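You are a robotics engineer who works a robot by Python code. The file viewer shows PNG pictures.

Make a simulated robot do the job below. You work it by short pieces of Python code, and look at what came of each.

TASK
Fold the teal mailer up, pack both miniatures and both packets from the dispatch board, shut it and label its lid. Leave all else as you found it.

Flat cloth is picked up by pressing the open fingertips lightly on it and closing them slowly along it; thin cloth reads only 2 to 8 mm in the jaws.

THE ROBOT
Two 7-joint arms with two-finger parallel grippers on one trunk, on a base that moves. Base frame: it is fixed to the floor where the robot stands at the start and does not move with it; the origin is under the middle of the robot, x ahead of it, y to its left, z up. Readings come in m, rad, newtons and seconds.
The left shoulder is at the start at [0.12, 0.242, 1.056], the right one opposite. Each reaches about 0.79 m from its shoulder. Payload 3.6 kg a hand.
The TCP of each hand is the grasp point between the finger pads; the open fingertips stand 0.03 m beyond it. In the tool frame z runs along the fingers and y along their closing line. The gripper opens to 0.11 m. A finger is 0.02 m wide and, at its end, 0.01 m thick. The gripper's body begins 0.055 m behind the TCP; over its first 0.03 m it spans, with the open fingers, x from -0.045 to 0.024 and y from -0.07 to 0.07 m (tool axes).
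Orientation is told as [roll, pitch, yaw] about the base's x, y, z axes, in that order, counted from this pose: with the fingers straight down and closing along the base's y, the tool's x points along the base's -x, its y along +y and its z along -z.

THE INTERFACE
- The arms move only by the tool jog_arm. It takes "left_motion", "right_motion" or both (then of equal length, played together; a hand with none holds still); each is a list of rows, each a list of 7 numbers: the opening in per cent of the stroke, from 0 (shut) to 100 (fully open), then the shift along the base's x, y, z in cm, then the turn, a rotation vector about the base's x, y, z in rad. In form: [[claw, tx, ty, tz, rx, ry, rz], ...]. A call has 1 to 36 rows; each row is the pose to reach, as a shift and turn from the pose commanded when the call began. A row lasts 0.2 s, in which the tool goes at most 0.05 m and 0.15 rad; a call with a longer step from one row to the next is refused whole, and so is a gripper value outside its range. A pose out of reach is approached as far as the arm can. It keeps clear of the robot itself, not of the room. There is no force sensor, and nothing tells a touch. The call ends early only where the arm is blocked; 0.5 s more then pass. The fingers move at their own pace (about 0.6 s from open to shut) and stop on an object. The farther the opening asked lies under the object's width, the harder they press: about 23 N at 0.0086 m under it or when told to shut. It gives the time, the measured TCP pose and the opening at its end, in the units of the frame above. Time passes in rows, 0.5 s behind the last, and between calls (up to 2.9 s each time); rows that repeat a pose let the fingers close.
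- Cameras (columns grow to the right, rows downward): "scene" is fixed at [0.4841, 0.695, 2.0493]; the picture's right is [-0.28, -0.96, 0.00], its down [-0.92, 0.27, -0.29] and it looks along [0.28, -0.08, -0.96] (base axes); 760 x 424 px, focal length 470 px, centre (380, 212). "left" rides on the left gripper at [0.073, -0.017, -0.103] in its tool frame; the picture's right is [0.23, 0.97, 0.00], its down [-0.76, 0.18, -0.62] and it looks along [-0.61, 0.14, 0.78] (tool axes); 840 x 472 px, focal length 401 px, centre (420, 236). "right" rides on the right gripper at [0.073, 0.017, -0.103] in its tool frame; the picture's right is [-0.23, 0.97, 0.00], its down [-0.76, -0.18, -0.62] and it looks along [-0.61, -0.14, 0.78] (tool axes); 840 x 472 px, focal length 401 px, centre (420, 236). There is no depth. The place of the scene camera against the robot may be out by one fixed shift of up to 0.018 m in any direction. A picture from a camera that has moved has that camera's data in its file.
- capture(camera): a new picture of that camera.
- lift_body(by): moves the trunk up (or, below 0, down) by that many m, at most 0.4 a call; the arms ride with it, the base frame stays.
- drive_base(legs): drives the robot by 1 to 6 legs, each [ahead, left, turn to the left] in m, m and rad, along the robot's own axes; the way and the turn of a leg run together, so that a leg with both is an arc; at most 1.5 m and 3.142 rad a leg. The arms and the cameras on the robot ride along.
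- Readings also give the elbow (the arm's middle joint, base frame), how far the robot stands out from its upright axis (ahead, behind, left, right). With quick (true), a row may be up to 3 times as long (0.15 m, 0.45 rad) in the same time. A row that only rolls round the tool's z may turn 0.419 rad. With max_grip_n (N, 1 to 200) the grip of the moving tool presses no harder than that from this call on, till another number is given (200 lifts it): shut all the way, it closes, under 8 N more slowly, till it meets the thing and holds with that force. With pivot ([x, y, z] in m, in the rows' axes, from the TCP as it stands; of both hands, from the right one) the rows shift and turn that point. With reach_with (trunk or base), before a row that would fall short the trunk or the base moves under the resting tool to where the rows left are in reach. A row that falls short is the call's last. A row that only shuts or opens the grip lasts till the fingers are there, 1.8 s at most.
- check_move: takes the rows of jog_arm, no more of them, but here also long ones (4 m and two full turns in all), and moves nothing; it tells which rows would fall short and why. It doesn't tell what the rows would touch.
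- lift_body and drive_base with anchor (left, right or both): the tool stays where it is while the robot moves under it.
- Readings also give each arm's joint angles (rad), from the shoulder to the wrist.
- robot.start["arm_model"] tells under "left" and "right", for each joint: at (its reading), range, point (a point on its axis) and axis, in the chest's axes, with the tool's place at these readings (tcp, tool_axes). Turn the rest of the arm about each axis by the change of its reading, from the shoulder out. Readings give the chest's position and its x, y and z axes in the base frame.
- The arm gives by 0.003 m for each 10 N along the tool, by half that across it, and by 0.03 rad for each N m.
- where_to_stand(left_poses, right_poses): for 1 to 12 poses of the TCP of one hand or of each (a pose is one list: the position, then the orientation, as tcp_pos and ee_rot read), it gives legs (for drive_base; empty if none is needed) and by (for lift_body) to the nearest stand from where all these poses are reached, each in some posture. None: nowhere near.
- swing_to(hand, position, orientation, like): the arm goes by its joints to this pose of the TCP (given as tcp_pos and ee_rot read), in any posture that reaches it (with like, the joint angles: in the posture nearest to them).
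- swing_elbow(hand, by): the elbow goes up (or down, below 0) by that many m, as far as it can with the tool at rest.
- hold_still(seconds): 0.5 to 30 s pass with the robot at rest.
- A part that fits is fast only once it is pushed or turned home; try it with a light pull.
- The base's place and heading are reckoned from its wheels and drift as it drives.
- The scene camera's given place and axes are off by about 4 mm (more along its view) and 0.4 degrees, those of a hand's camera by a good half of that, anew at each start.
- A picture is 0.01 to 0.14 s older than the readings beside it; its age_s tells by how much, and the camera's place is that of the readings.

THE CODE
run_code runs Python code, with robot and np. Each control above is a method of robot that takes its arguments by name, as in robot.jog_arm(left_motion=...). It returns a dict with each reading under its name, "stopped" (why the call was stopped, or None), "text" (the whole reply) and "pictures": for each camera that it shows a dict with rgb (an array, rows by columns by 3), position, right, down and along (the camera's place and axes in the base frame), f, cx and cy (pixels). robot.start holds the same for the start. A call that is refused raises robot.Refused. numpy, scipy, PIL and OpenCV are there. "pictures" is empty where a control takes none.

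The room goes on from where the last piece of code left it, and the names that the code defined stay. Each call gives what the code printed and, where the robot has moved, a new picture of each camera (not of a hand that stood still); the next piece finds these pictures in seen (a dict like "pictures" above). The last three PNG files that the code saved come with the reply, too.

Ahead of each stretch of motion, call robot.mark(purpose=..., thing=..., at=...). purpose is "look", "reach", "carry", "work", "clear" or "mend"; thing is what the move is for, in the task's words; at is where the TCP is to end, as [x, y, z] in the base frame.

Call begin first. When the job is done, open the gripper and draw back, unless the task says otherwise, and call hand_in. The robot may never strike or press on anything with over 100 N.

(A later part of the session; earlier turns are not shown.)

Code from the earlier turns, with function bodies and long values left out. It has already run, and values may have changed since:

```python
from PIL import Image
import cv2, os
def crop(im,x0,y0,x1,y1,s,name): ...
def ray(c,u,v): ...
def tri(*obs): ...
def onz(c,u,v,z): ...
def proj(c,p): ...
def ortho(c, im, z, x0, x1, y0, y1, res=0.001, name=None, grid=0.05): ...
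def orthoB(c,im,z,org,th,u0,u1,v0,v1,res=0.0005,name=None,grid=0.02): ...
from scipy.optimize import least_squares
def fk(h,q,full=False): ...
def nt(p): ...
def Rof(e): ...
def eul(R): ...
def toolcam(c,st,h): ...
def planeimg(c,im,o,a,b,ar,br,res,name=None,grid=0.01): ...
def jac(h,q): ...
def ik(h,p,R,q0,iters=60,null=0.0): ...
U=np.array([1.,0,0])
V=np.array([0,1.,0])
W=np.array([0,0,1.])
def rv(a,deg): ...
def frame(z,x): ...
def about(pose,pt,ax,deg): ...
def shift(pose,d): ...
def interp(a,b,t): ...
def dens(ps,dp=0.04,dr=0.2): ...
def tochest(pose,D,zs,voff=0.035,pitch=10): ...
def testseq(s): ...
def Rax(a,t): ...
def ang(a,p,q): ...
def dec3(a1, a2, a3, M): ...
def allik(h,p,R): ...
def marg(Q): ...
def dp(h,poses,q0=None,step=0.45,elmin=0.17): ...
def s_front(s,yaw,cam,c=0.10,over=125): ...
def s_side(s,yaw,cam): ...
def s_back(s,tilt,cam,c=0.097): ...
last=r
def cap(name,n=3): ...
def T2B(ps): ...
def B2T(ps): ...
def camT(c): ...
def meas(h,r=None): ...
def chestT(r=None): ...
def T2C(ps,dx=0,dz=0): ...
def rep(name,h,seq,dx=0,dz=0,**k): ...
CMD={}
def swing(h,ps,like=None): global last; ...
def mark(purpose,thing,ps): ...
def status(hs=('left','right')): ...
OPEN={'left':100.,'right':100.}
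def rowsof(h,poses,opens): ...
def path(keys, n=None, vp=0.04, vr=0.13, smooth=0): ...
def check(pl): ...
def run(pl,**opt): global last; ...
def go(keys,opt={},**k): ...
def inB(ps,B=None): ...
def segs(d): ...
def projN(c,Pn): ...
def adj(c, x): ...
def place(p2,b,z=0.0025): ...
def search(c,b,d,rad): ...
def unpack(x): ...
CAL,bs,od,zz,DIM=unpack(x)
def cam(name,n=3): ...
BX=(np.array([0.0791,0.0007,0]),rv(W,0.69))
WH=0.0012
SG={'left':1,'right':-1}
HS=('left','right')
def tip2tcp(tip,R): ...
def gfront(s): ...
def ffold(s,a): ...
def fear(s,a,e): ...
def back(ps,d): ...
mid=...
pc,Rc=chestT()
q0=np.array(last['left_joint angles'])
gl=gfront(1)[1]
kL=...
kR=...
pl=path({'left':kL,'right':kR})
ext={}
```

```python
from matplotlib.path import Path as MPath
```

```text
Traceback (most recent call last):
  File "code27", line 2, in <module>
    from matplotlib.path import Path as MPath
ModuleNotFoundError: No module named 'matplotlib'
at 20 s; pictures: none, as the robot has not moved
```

```python
def sym(p): return p+[(u,-v) for u,v in p[::-1]]
a_,H_m=66.5,63.2
POLY={'base':sym([(-a_,113),(a_,113)]),'F':sym([(-a_-H_m,110),(-a_,110)]),'K':sym([(a_,110),(a_+H_m,110)]),'L':sym([(a_+H_m,102),(259.2,102)]),'T':sym([(259.2,97),(297,97),(310,91),(315.4,77)])}
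TREE={'base':None,'F':('base',[-a_,0],V),'K':('base',[a_,0],-V),'L':('K',[a_+H_m,0],-V),'T':('L',[259.2,0],-V)}
for s,n in((1,'l'),(-1,'r')):
    f=lambda p:[(u,s*v) for u,v in p]
    ear=[(70.5,110),(127.7,110),(125.2,148),(111,172.6),(70.5,172.6)]
    POLY['EF'+n]=f([(-u,v) for u,v in ear]);POLY['EK'+n]=f(ear)
    POLY['O'+n]=f([(-67,113),(67,113),(67,176.8),(-67,176.8)]);POLY['S'+n]=f([(-63.5,176.8),(63.5,176.8),(63.5,183.5),(-63.5,183.5)])
    POLY['I'+n]=f([(-63.5,183.5),(63.5,183.5),(60.1,244.6),(-60.1,244.6)])
    POLY['D'+n]=f([(133,102),(252.5,102),(233.8,156),(187,156),(168,145),(150,132),(138,118)])
    TREE.update({'EF'+n:('F',[0,s*110],s*U),'EK'+n:('K',[0,s*110],s*U),'O'+n:('base',[0,s*113],s*U),'S'+n:('O'+n,[0,s*176.8],s*U),'I'+n:('S'+n,[0,s*183.5],s*U),'D'+n:('L',[0,s*102],s*U)})
PTS={}
for k,p in POLY.items():
    p=np.array(p,float);g=[(u,v) for u in np.arange(p[:,0].min(),p[:,0].max(),5) for v in np.arange(p[:,1].min(),p[:,1].max(),5) if cv2.pointPolygonTest(p.astype(np.float32),(float(u),float(v)),False)>0]
    for a,b in zip(p,np.roll(p,-1,0)): g+=[tuple(a+(b-a)*t) for t in np.arange(0,1,3/np.linalg.norm(b-a))]
    PTS[k]=np.c_[np.array(g)/1000,np.full(len(g),WH)]
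def panels(ang,B=None):
    B=B or BX;T={}
    for k,t in TREE.items():
        if t is None: T[k]=B;continue
        o=np.r_[np.array(t[1])/1000,WH];Q=rv(t[2],ang.get(k,0));pp=T[t[0]]
        T[k]=(pp[0]+pp[1]@(o-Q@o),pp[1]@Q)
    return T
def hboxes(op):
    o=op*0.0011/2;b={'body':[-.024,.024,-.066,.066,-.125,-.055],'block':[-.048,-.024,-.02,.02,-.10,-.055],'wrist':[-.04,.04,-.04,.04,-.23,-.125],'cam':[.024,.085,-.03,.03,-.12,-.09]}
    for s,n in((1,'+'),(-1,'-')):
        b['tip'+n]=[-.01,.01,*sorted([s*o,s*(o+.01)]),0,.03];b['fin'+n]=[-.01,.01,*sorted([s*o,s*(o+.0145)]),-.042,0];b['brk'+n]=[-.012,.012,*sorted([s*o,s*(o+.018)]),-.055,-.042]
    return {k:np.array(v).reshape(3,2) for k,v in b.items()}
def sdf(X,b):
    q=np.abs(X-b.mean(1))-(b[:,1]-b[:,0])/2;return np.linalg.norm(np.maximum(q,0),axis=1)+np.minimum(q.max(1),0)
OBST={'table':np.array([[0,0.66],[-0.57,1.2],[-0.025,0]]),'board':np.array([[0.015,0.37],[-0.54,-0.297],[0,0.028]]),'disp':np.array([[0.22,0.37],[-0.52,-0.335],[0,0.10]]),'blue':np.array([[-1,0],[0.38,1],[-0.03,0]]),'racks':np.array([[-0.6,-0.05],[0.405,0.6],[0,0.11]])}
G_=np.stack(np.meshgrid(*[np.linspace(0,1,5)]*3),-1).reshape(-1,3)
def hpts(ps,op): return {k:(b[:,0]+G_*(b[:,1]-b[:,0]))@ps[1].T+ps[0] for k,b in hboxes(op).items()}
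def clear(ps,op,ang,B=None,skip=(),other=None):
    T=panels(ang,B);o={};hb=hboxes(op)
    for k in PTS:
        if k in skip: continue
        X=((PTS[k]@T[k][1].T+T[k][0])-ps[0])@ps[1]
        o[k]=min((sdf(X,b).min()-0.001,n) for n,b in hb.items())
    hp=hpts(ps,op)
    for k,b in OBST.items(): o[k]=min((sdf(X,b).min(),n) for n,X in hp.items())
    if other is not None:
        X=(np.vstack(list(hpts(*other).values()))-ps[0])@ps[1];o['hand']=min((sdf(X,b).min(),n) for n,b in hb.items())
    return o
def report(pl,angs,Bs=None,skip=(),thr=0.012):
    for h in pl:
        worst={};n=len(pl[h][0])
        for i in range(n):
            oh=[k for k in pl if k!=h];other=(pl[oh[0]][0][i],pl[oh[0]][1][i]) if oh else (CMD['left' if h=='right' else 'right'],OPEN['left' if h=='right' else 'right'])
            o=clear(pl[h][0][i],pl[h][1][i],angs[i] if isinstance(angs,list) else angs,Bs[i] if isinstance(Bs,list) else Bs,skip,other)
            for k,(d,part) in o.items():
                if d<thr and(k not in worst or d<worst[k][0]): worst[k]=(d,part,i)
        print(h,n,{k:(round(float(v[0])*1000,1),v[1],v[2]) for k,v in worst.items()})
def overlay(c,ang,name,B=None,s=2,box=None,hands=False):
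    im=cv2.resize(c['rgb'],None,fx=s,fy=s,interpolation=cv2.INTER_CUBIC);T=panels(ang,B)
    for k,p in POLY.items():
        X=np.c_[np.array(p)/1000,np.full(len(p),WH)]@T[k][1].T+T[k][0]
        for a,b in zip(X,np.roll(X,-1,0)):
            Y=a+(b-a)*np.linspace(0,1,max(3,int(np.linalg.norm(b-a)/0.004)))[:,None];uv,z=projN(c,Y)
            for q in uv[z>0.02]:
                if abs(q).max()<5000: cv2.circle(im,(int(q[0]*s),int(q[1]*s)),1,(255,40,40),-1)
    if box: im=im[box[1]*s:box[3]*s,box[0]*s:box[2]*s]
    Image.fromarray(im).save(name)
report(pl,{})
F_=list(range(0,131,10))
report({h:([inB(ffold(SG[h],a)) for a in F_],[2]*len(F_)) for h in HS},[{'F':a} for a in F_],skip=('EFl','EFr'))
E_=list(range(0,131,10))
report({h:([inB(fear(SG[h],90,a)) for a in E_],[2]*len(E_)) for h in HS},[{'F':90,'EFl':a,'EFr':a} for a in E_],skip=('EFl','EFr'),thr=0.03)
overlay(cam('left'),{},'a.png')
```

```text
left 16 {}
right 16 {'base': (9.5, 'tip-', 0), 'F': (9.5, 'tip+', 0), 'table': (11.7, 'tip-', 0)}
left 14 {'table': (8.5, 'tip-', 0), 'Ol': (7.0, 'tip+', 13)}
right 14 {'table': (4.8, 'tip+', 0), 'Or': (6.8, 'tip-', 13)}
left 14 {'F': (11.9, 'tip+', 13), 'Ol': (18.3, 'tip-', 8), 'Sl': (26.7, 'tip-', 2), 'table': (20.5, 'tip+', 0), 'base': (18.3, 'tip+', 11), 'hand': (-7.4, 'cam', 13)}
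right 14 {'F': (11.9, 'tip-', 13), 'Or': (18.3, 'tip-', 7), 'Sr': (26.7, 'tip+', 2), 'table': (20.5, 'tip+', 0), 'base': (18.3, 'tip-', 8), 'hand': (-7.4, 'cam', 13)}
at 20 s; pictures: a.png
```

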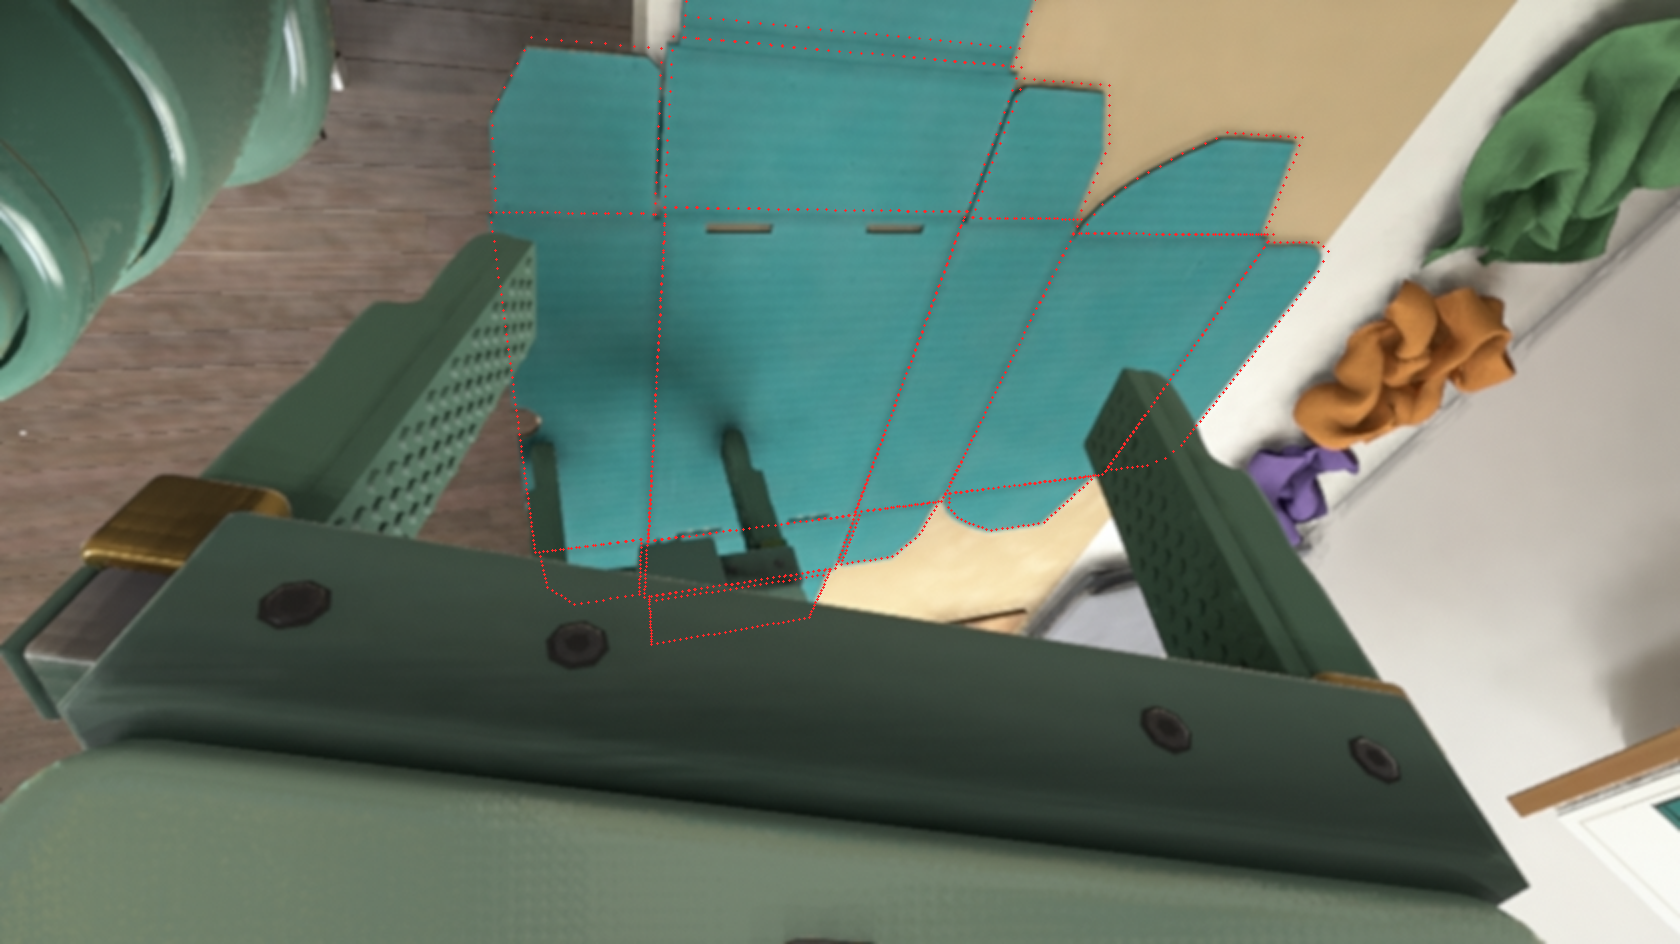

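```python
run(pl)
cl,cr,cs=cam('left'),cam('right'),cam('scene')
overlay(cl,{},'a.png',box=(100,0,740,330));overlay(cr,{},'b.png',box=(100,0,740,330));overlay(cs,{},'c.png',s=4,box=(330,170,620,424))
```

```text
left t 24.0 [-88.6 159.1  -0.2] err mm [ 0.5  0.5 -1.4] deg [ 0.1 -0.  -0.2] open 0.0331 q [ 0.3   0.65 -1.74  1.47 -0.95 -1.74  1.31] elbow [-0.28  0.38  0.22]
right t 24.0 [ -85.3 -160.3    0.7] err mm [-0.1  0.9 -0.5] deg [-0.1 -0.3  0.2] open 0.0338 q [ 0.57  0.43 -2.15  1.43 -0.48 -2.07  1.45] elbow [-0.22 -0.38  0.21]
at 24 s; pictures: scene, right, left, a.png, b.png, c.png
```

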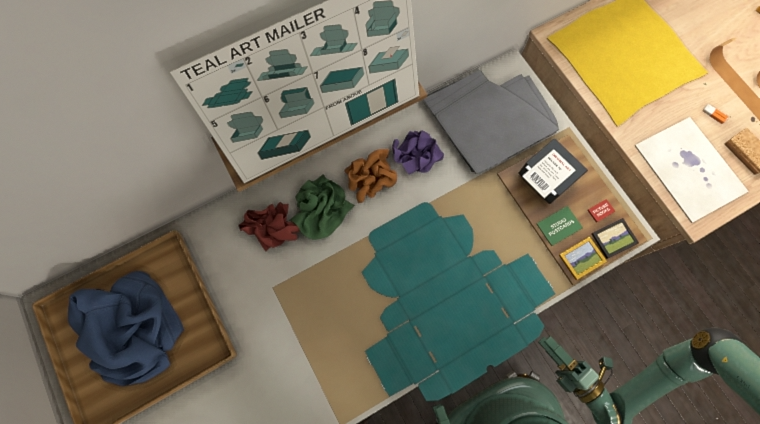

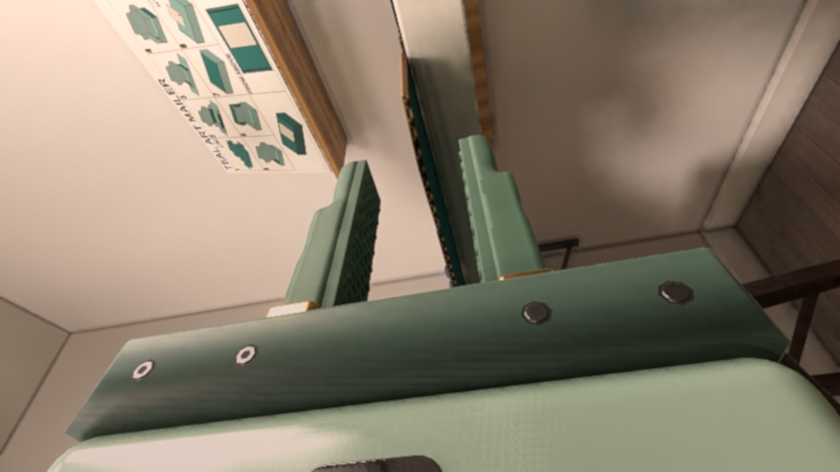

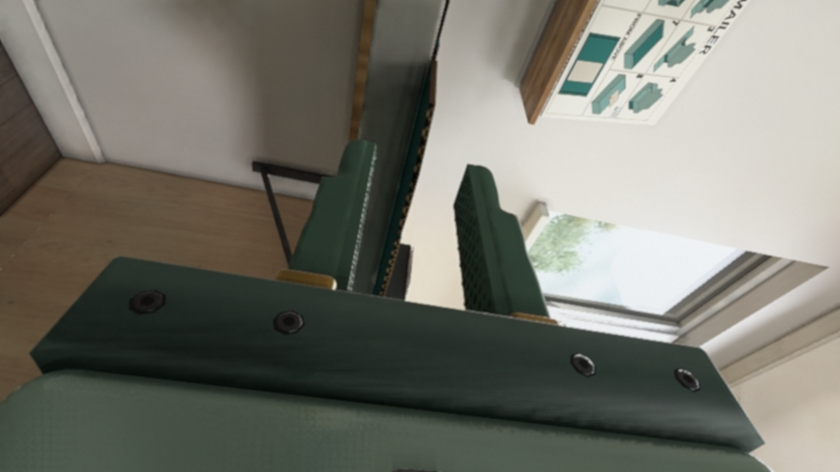

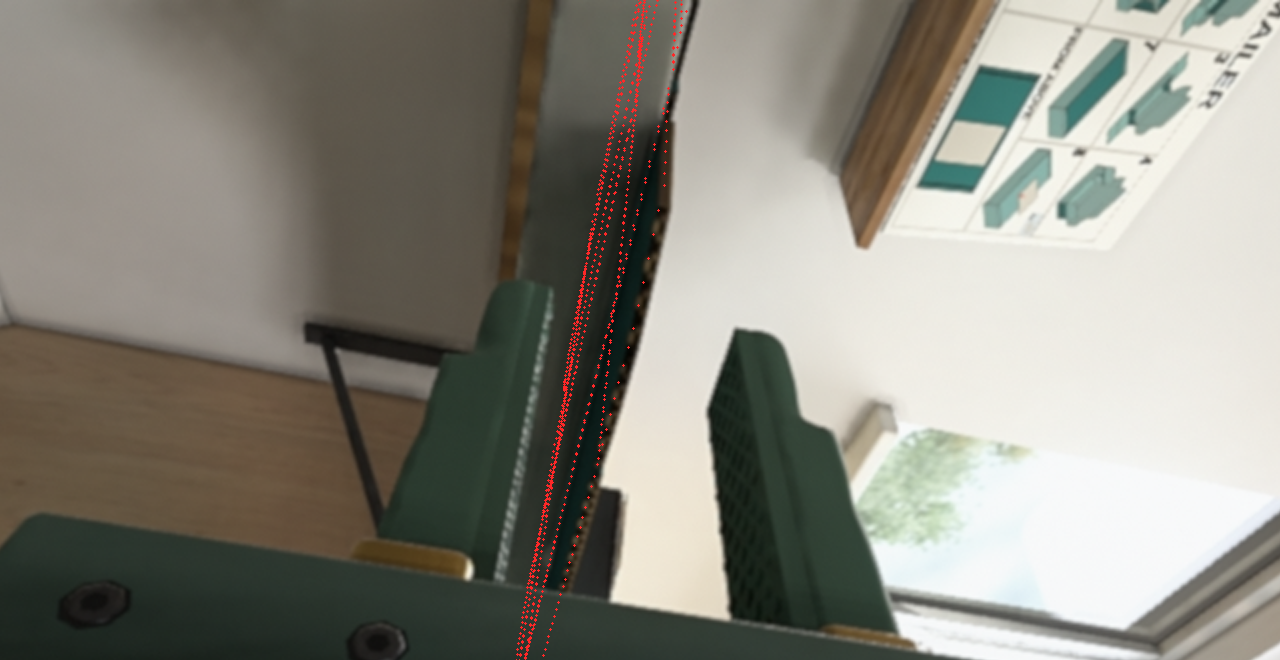

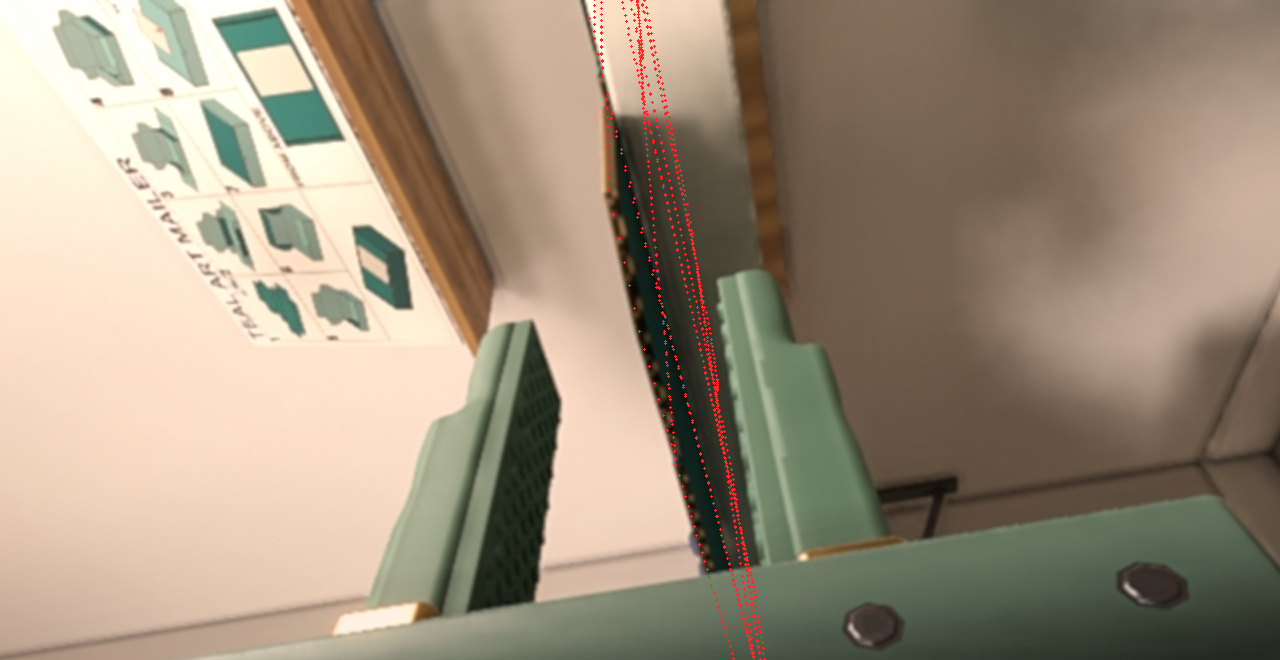

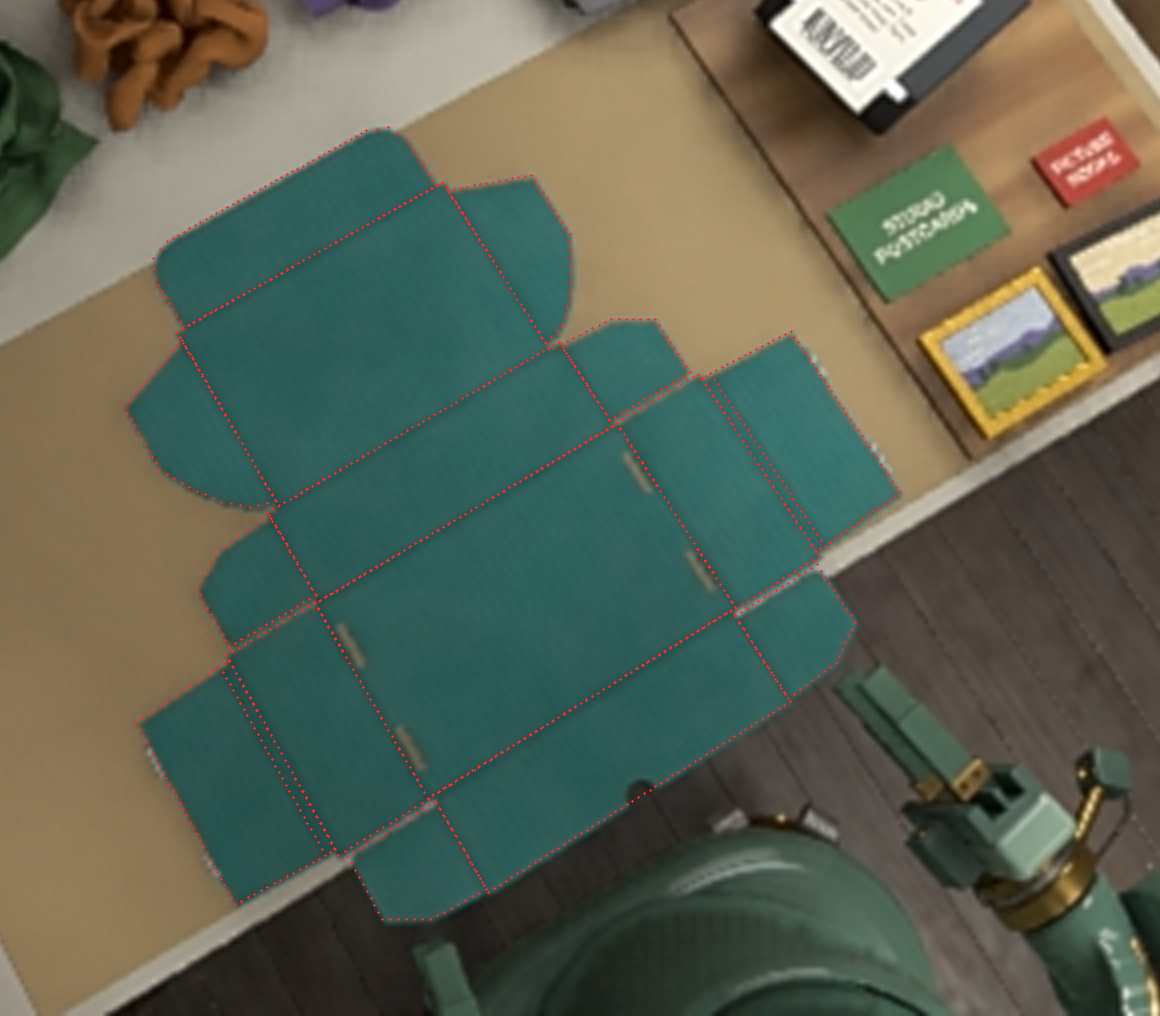

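```python
_hb=hboxes
def hboxes(op):
    b=_hb(op);b['cam']=np.array([[.024,.10],[-.035,.035],[-.135,-.092]]);return b
def both(f,vals,op): return {h:[(inB(f(SG[h],v)),op) for v in vals] for h in HS}
def hold(ops,n=1,**opt): return run({h:([CMD[h]]*n,[o]*n) for h,o in ops.items()},**opt)
go({h:[(inB(gfront(SG[h])),25)] for h in HS},vp=0.02)
hold({'left':0,'right':0})
mark('work','teal mailer (front wall)',inB(ffold(1,115)))
go(both(ffold,range(5,116,5),0),vr=0.10)
cl,cr,cs=cam('left'),cam('right'),cam('scene')
an={'F':115}
overlay(cl,an,'a.png',box=(100,0,740,330));overlay(cr,an,'b.png',box=(100,0,740,330));overlay(cs,an,'c.png',s=4,box=(330,170,620,424))
```

```text
left t 25.4 [-37.8 149.8   0.6] err mm [ 2.  -0.7 -0.6] deg [-0.  -0.1 -0.2] open 0.0273 q [ 0.41  0.61 -1.75  1.41 -0.91 -1.66  1.3 ] elbow [-0.26  0.37  0.22]
right t 25.4 [ -35.1 -151.     1.8] err mm [1.1 0.9 0.6] deg [-0.2  0.1  0.2] open 0.0278 q [ 0.67  0.38 -2.17  1.37 -0.44 -1.96  1.44] elbow [-0.19 -0.37  0.23]
left t 26.0 [-38.  149.6   1. ] err mm [ 1.8 -0.8 -0.2] deg [ 0.2 -0.4 -0.2] open 0.0021 q [ 0.41  0.61 -1.75  1.4  -0.91 -1.66  1.3 ] elbow [-0.26  0.36  0.22]
right t 26.0 [ -35.4 -151.1    1.8] err mm [0.7 0.9 0.6] deg [ 0.2 -0.2  0. ] open 0.0024 q [ 0.66  0.38 -2.17  1.36 -0.44 -1.97  1.45] elbow [-0.19 -0.37  0.22]
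left t 30.9 [ 32.4 151.3  47.7] err mm [ 0.2 -0.1  0.7] deg [-0.6 -0.2  0.1] open 0.0021 q [ 1.23  0.52 -1.8   1.21  2.27 -1.5  -0.49] elbow [-0.08  0.34  0.37]
right t 30.9 [  36.4 -150.1   47.9] err mm [0.6 1.  0.9] deg [ 0.4 -0.2 -0.1] open 0.0024 q [ 1.32  0.32 -1.99  1.11  2.4  -1.4  -0.51] elbow [-0.06 -0.35  0.38]
at 31 s; pictures: scene, right, left, a.png, b.png, c.png
```

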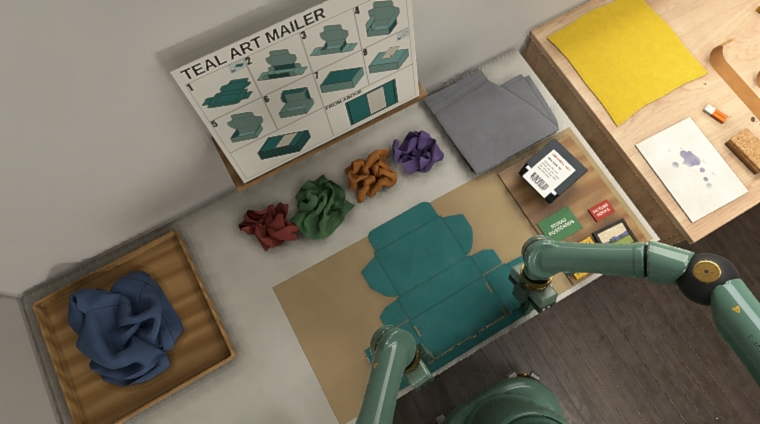

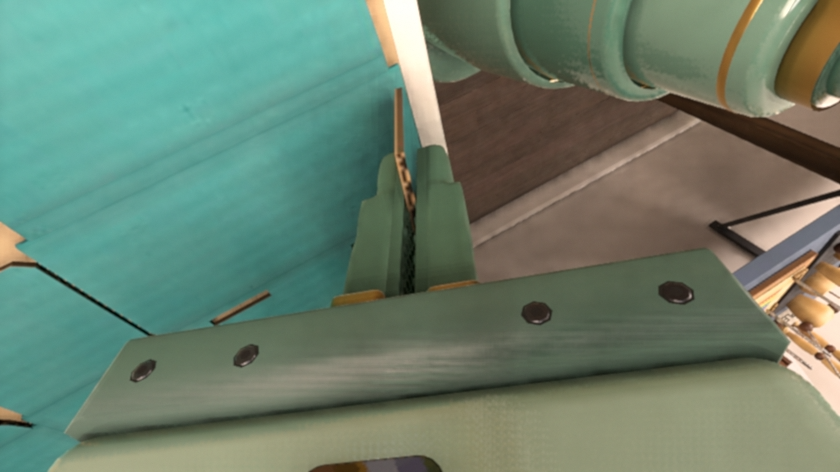

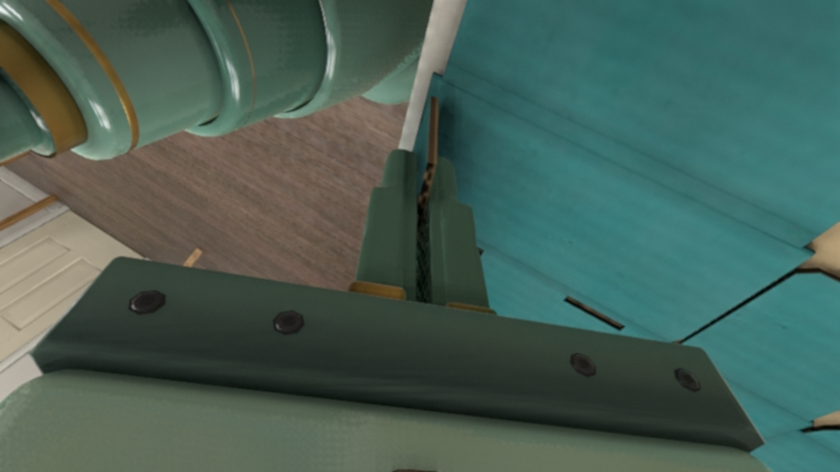

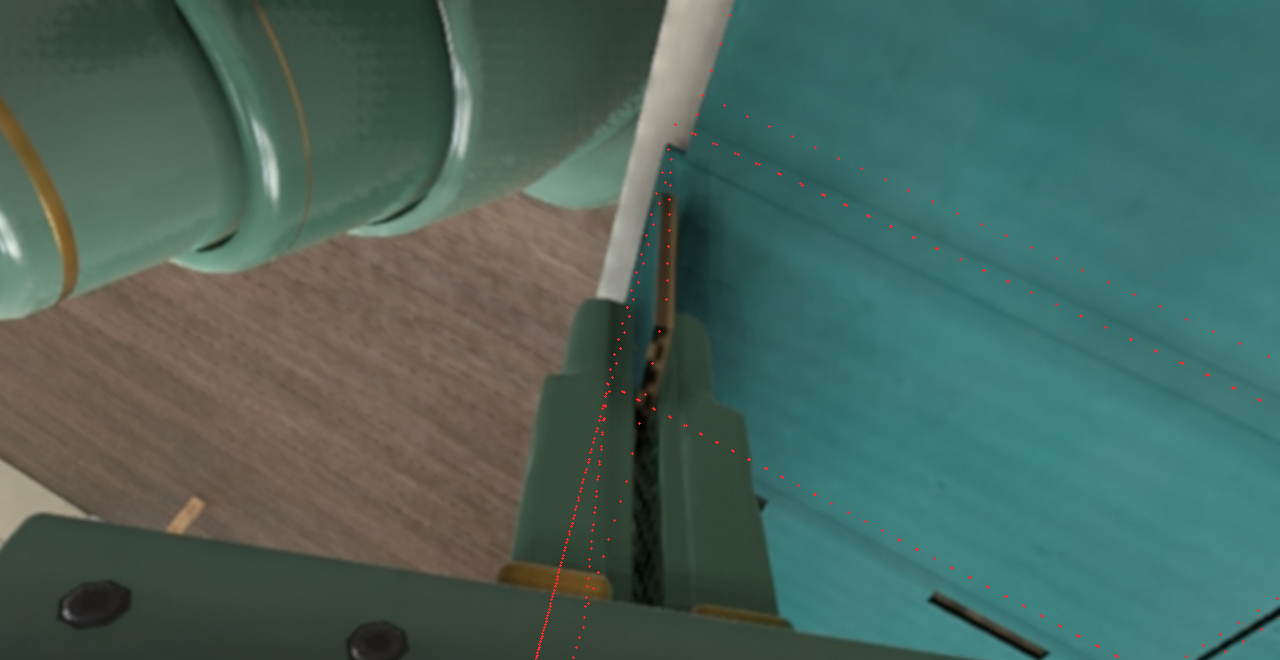

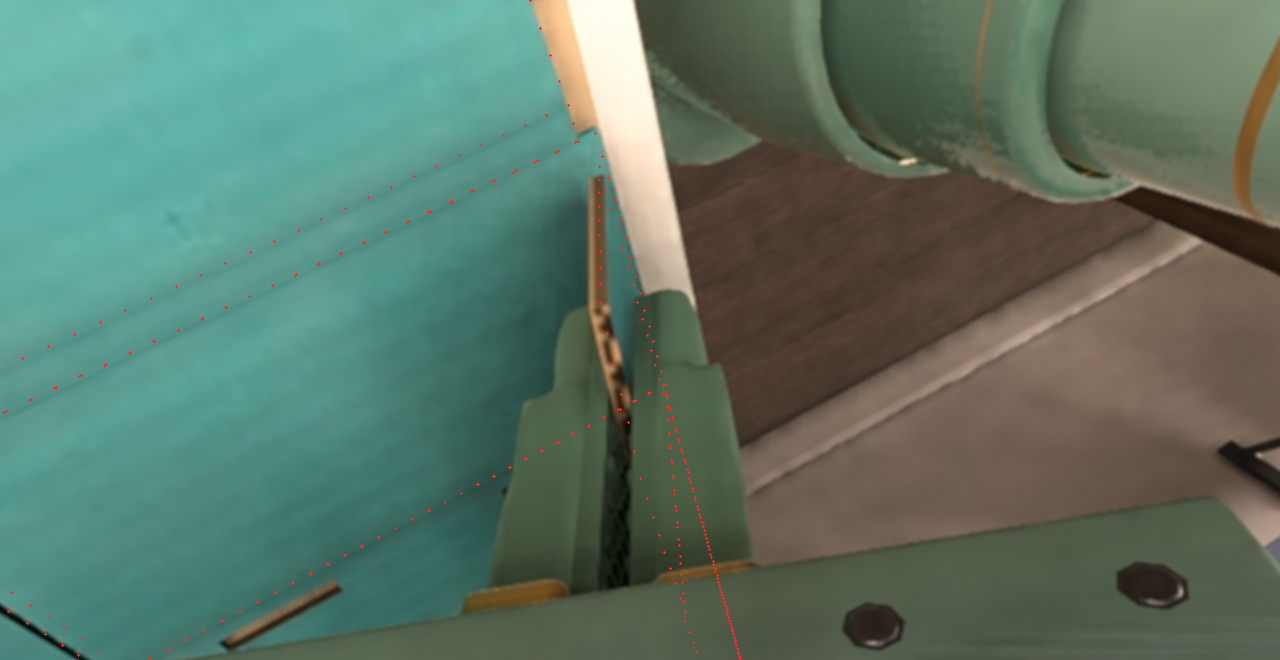

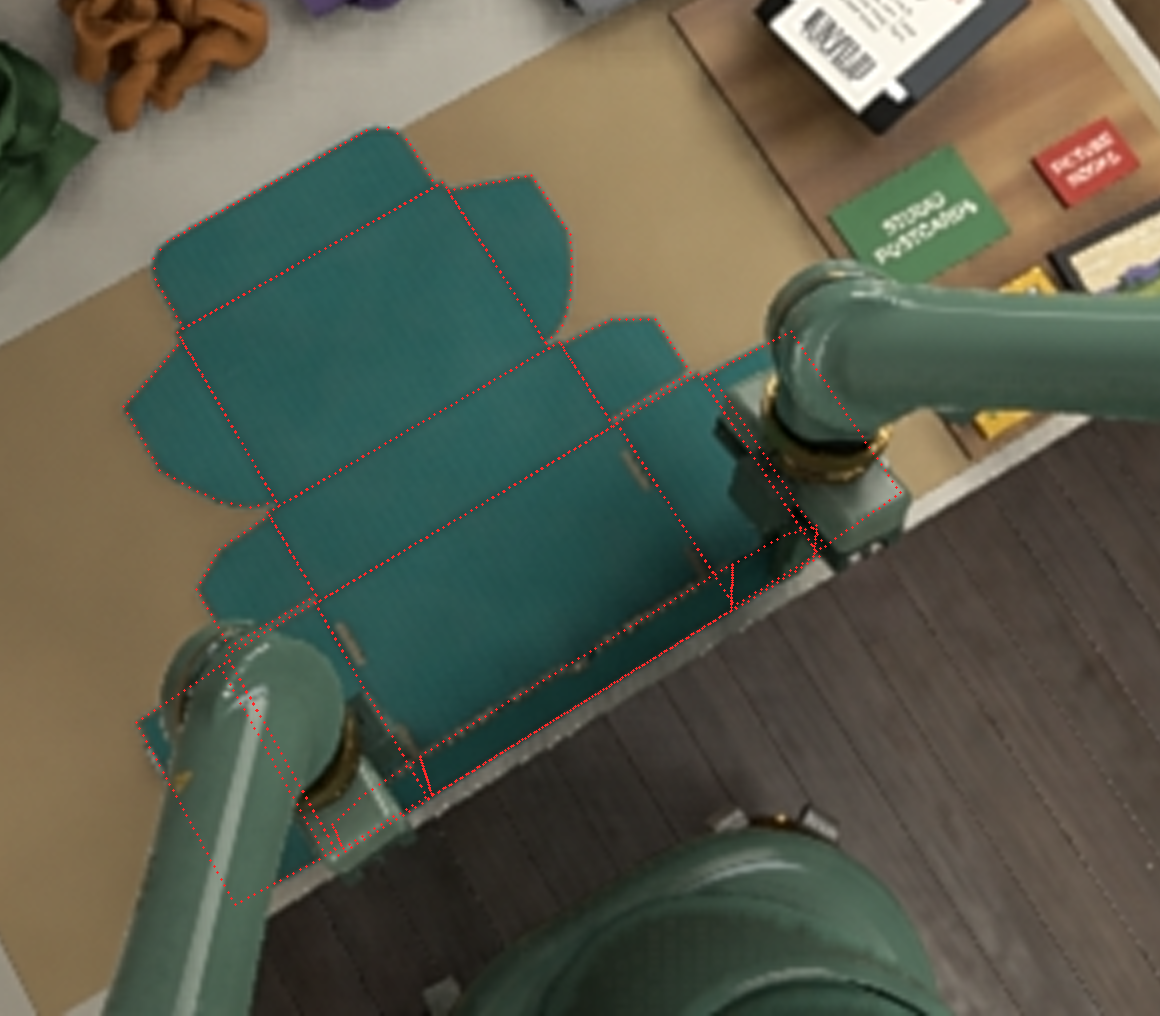

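```python
cl6,cr6=cap('left'),cap('right');st6=dict(last)
go({h:[(inB(ffold(SG[h],106)),10),(inB(ffold(SG[h],92)),40)] for h in HS},vr=0.10)
cl,cr,cs=cam('left'),cam('right'),cam('scene')
an={'F':92}
overlay(cl,an,'a.png',box=(100,0,740,330));overlay(cr,an,'b.png',box=(100,0,740,330));overlay(cs,an,'c.png',s=4,box=(330,170,620,424))
```

```text
left t 32.7 [ 14.5 151.   51.1] err mm [ 2.  -0.2 -0.6] deg [-0.3  0.   0.2] open 0.044 q [ 1.26  0.73 -1.87  1.71  1.62 -1.1  -0.21] elbow [-0.11  0.4   0.38]
right t 32.7 [  17.4 -151.3   49.7] err mm [ 1.2 -0.1 -2. ] deg [ 0.1  0.  -0.1] open 0.044 q [ 1.46  0.47 -2.16  1.64  1.69 -0.9  -0.13] elbow [-0.07 -0.4   0.42]
at 33 s; pictures: scene, right, left, a.png, b.png, c.png
```

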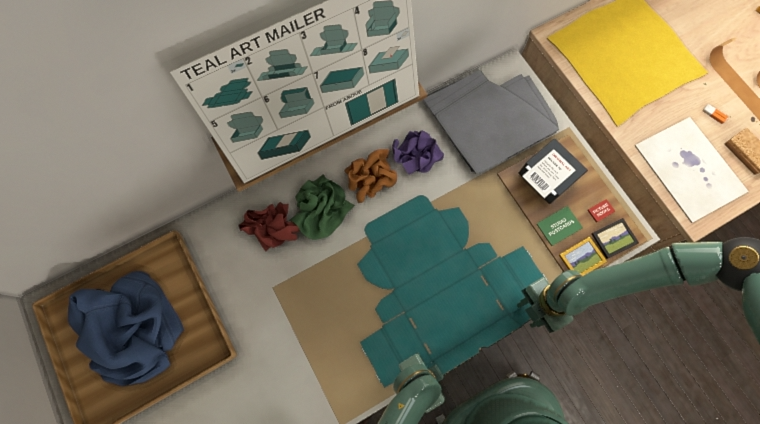

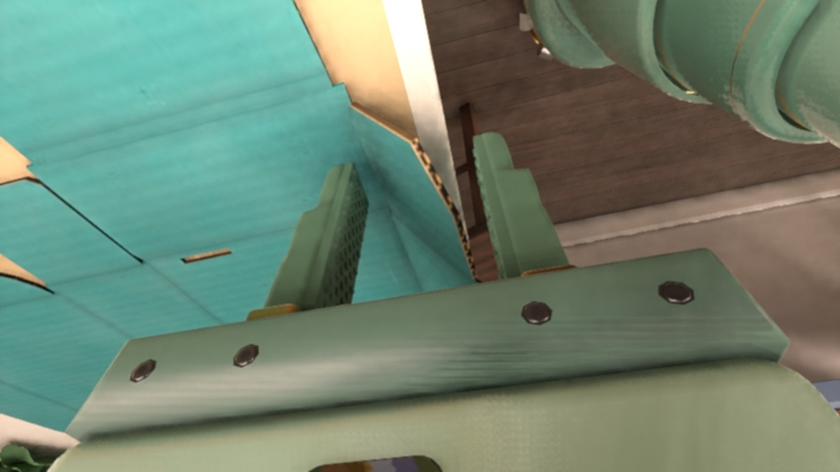

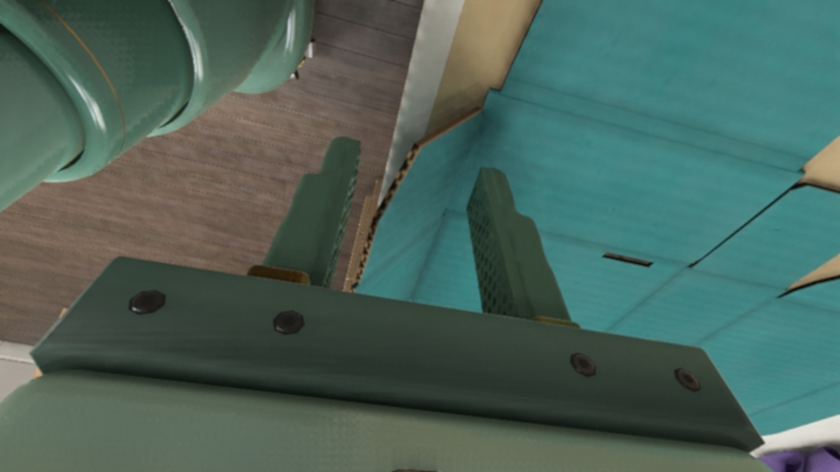

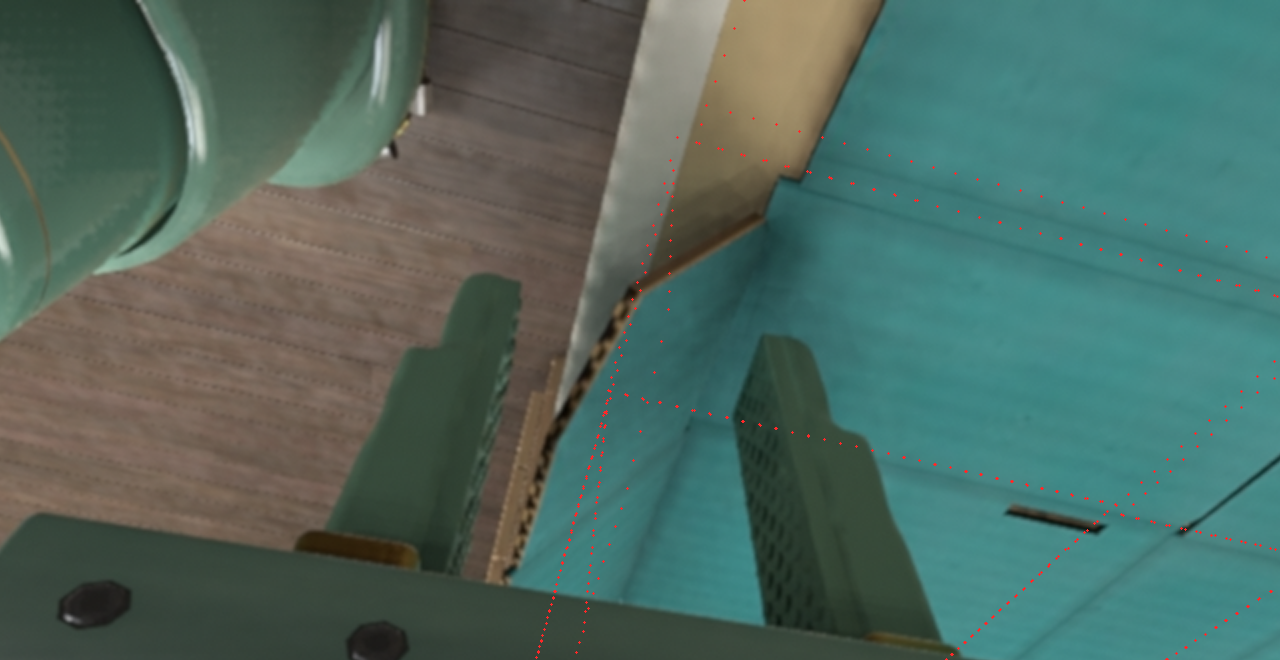

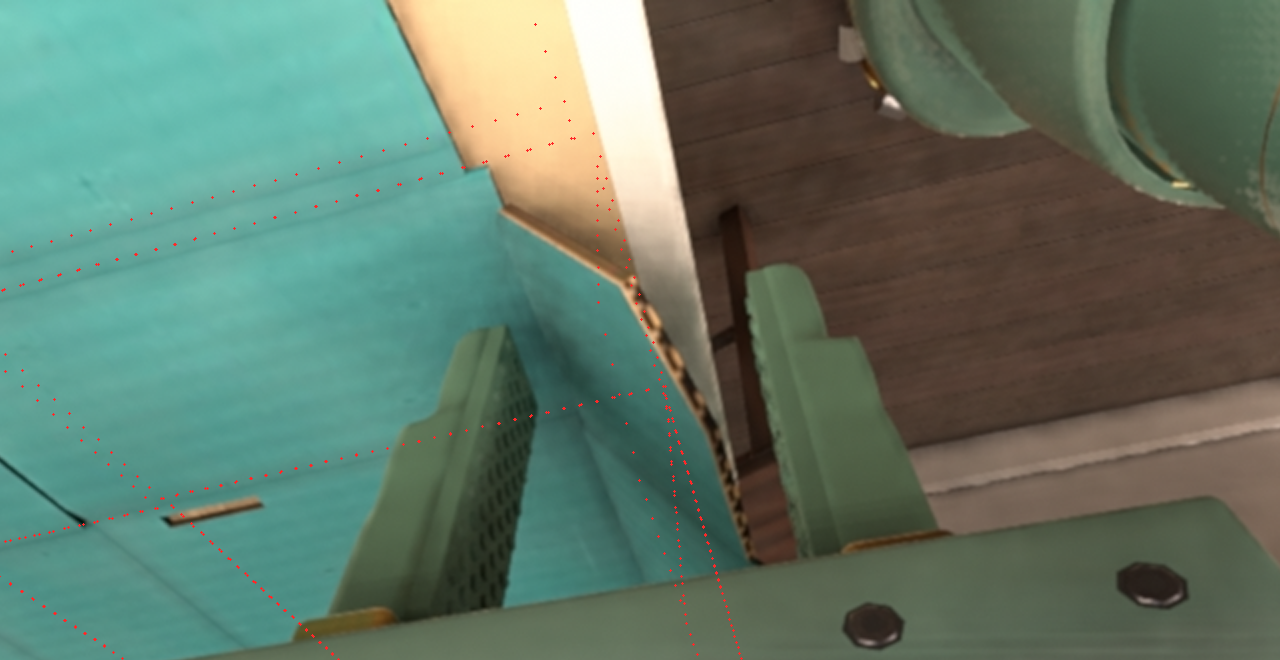

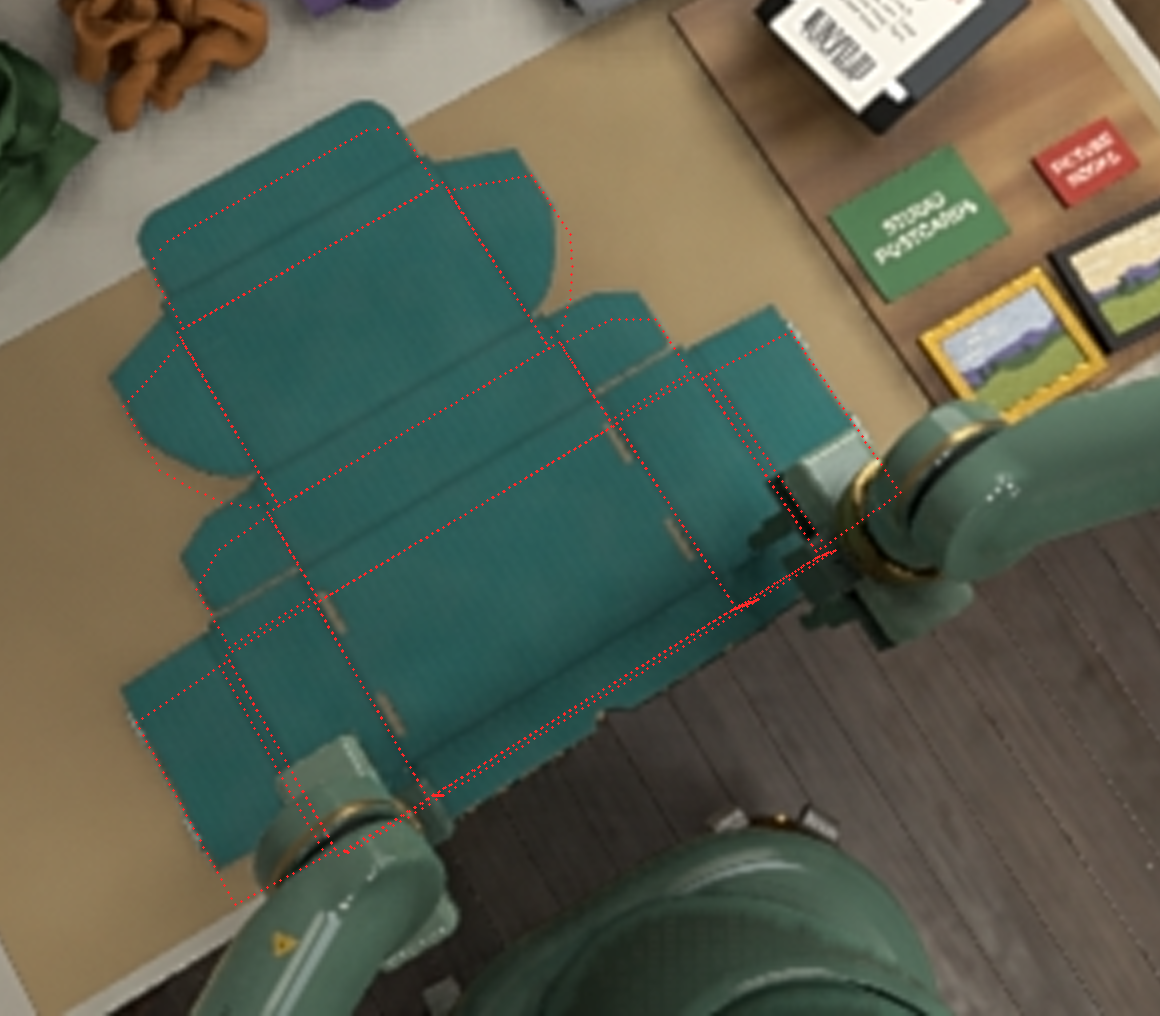

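```python
cl7,cr7,cs7=cap('left'),cap('right'),cap('scene');st7=dict(last)
_segs=segs
def segs(d):
    p,n,k=_segs(d);a,H,ve,ee,vs,vi=d[:6];P_=[];N_=[]
    for vv in(vs,vs+6.7):
        for u in np.linspace(-55,55,8):
            for s in(1,-1): P_.append([u/1000,s*vv/1000]);N_.append([0,s])
    return np.vstack([p,P_[:16]]),np.vstack([n,N_[:16]]),np.r_[k,np.ones(16,int)]
def fitflat(cams,b0,keep=lambda p:p[:,0]>-0.066,rads=(0.008,0.005,0.003)):
    b=np.array(b0,float);p2=segs(DIM)[0];ok=keep(p2)
    for rad in rads:
        obs=[search(c,b,DIM,rad) for c in cams];obs=[o[ok[o[:,0].astype(int)]] if len(o) else o for o in obs]
        def res(b): return np.concatenate([((projN(c,place(p2[o[:,0].astype(int)],b,0.002))[0]-o[:,1:3])*o[:,3:5]).sum(1) for c,o in zip(cams,obs) if len(o)])
        so=least_squares(res,b,loss='soft_l1',x_scale=0.001);b=so.x
    print('fit',(b[:2]*1000).round(1),np.degrees(b[2]).round(2),[len(o) for o in obs],np.sqrt(np.mean(so.fun**2)).round(2))
    return b
def Bof(b): return (np.array([b[0],b[1],0]),rv(W,np.degrees(b[2])))
cs=adj(camT(cs7),CAL['scene']);cl=adj(camT(cl7),CAL['left']);cr=adj(camT(cr7),CAL['right'])
b=fitflat([cs],[0.103,0.001,0.005]);BX=Bof(b)
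def P3(k,u,v,ang,B=None):
    T=panels(ang,B)[k];return T[0]+T[1]@np.array([u/1000,v/1000,WH])
def fitpts(obs,ang,free,B=None,freeB=False):
    B=B or BX;b0=np.r_[B[0][:2],np.arctan2(B[1][1,0],B[1][0,0])]
    def mk(x): a=dict(ang);a.update(zip(free,x[3:]));return a,(Bof(b0+x[:3]/[1000,1000,57.3]) if freeB else B)
    def res(x):
        a,B_=mk(x);return np.concatenate([projN(c,P3(k,u,v,a,B_)[None])[0][0]-[px,py] for c,k,u,v,px,py in obs]+[x[:3]*0.02])
    so=least_squares(res,np.r_[0,0,0,[ang.get(k,0) for k in free]].astype(float),loss='soft_l1');a,B_=mk(so.x)
    print({k:round(float(a[k]),1) for k in free},(B_[0]*1000).round(1),round(np.degrees(np.arctan2(B_[1][1,0],B_[1][0,0])),2),so.fun[:-3].round(1));return a,B_
an,_=fitpts([(cr,'EFr',-111,-172.6,415,142.5),(cr,'EFr',-70.5,-172.6,351.5,104),(cr,'EFr',-125.2,-148,455,215)],{'F':55},['F'])
an,_=fitpts([(cl,'EFl',-111,172.6,418,144),(cl,'EFl',-70.5,172.6,481.5,107.5)],{'F':55},['F'])
overlay(cl,an,'a.png');overlay(cr,an,'b.png');overlay(cs,an,'c.png',s=4,box=(330,170,620,424))
```

```text
fit [100.6   0.6] 0.54 [180] 0.16
{'F': 57.6} [100.6   0.6   0. ] 0.54 [-2.9 -8.3 -2.1 -9.4 -0.5 -3.5]
{'F': 54.9} [100.6   0.6   0. ] 0.54 [ 0.9 -9.1  6.6 -9.4]
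at 33 s; pictures: a.png, b.png, c.png
```

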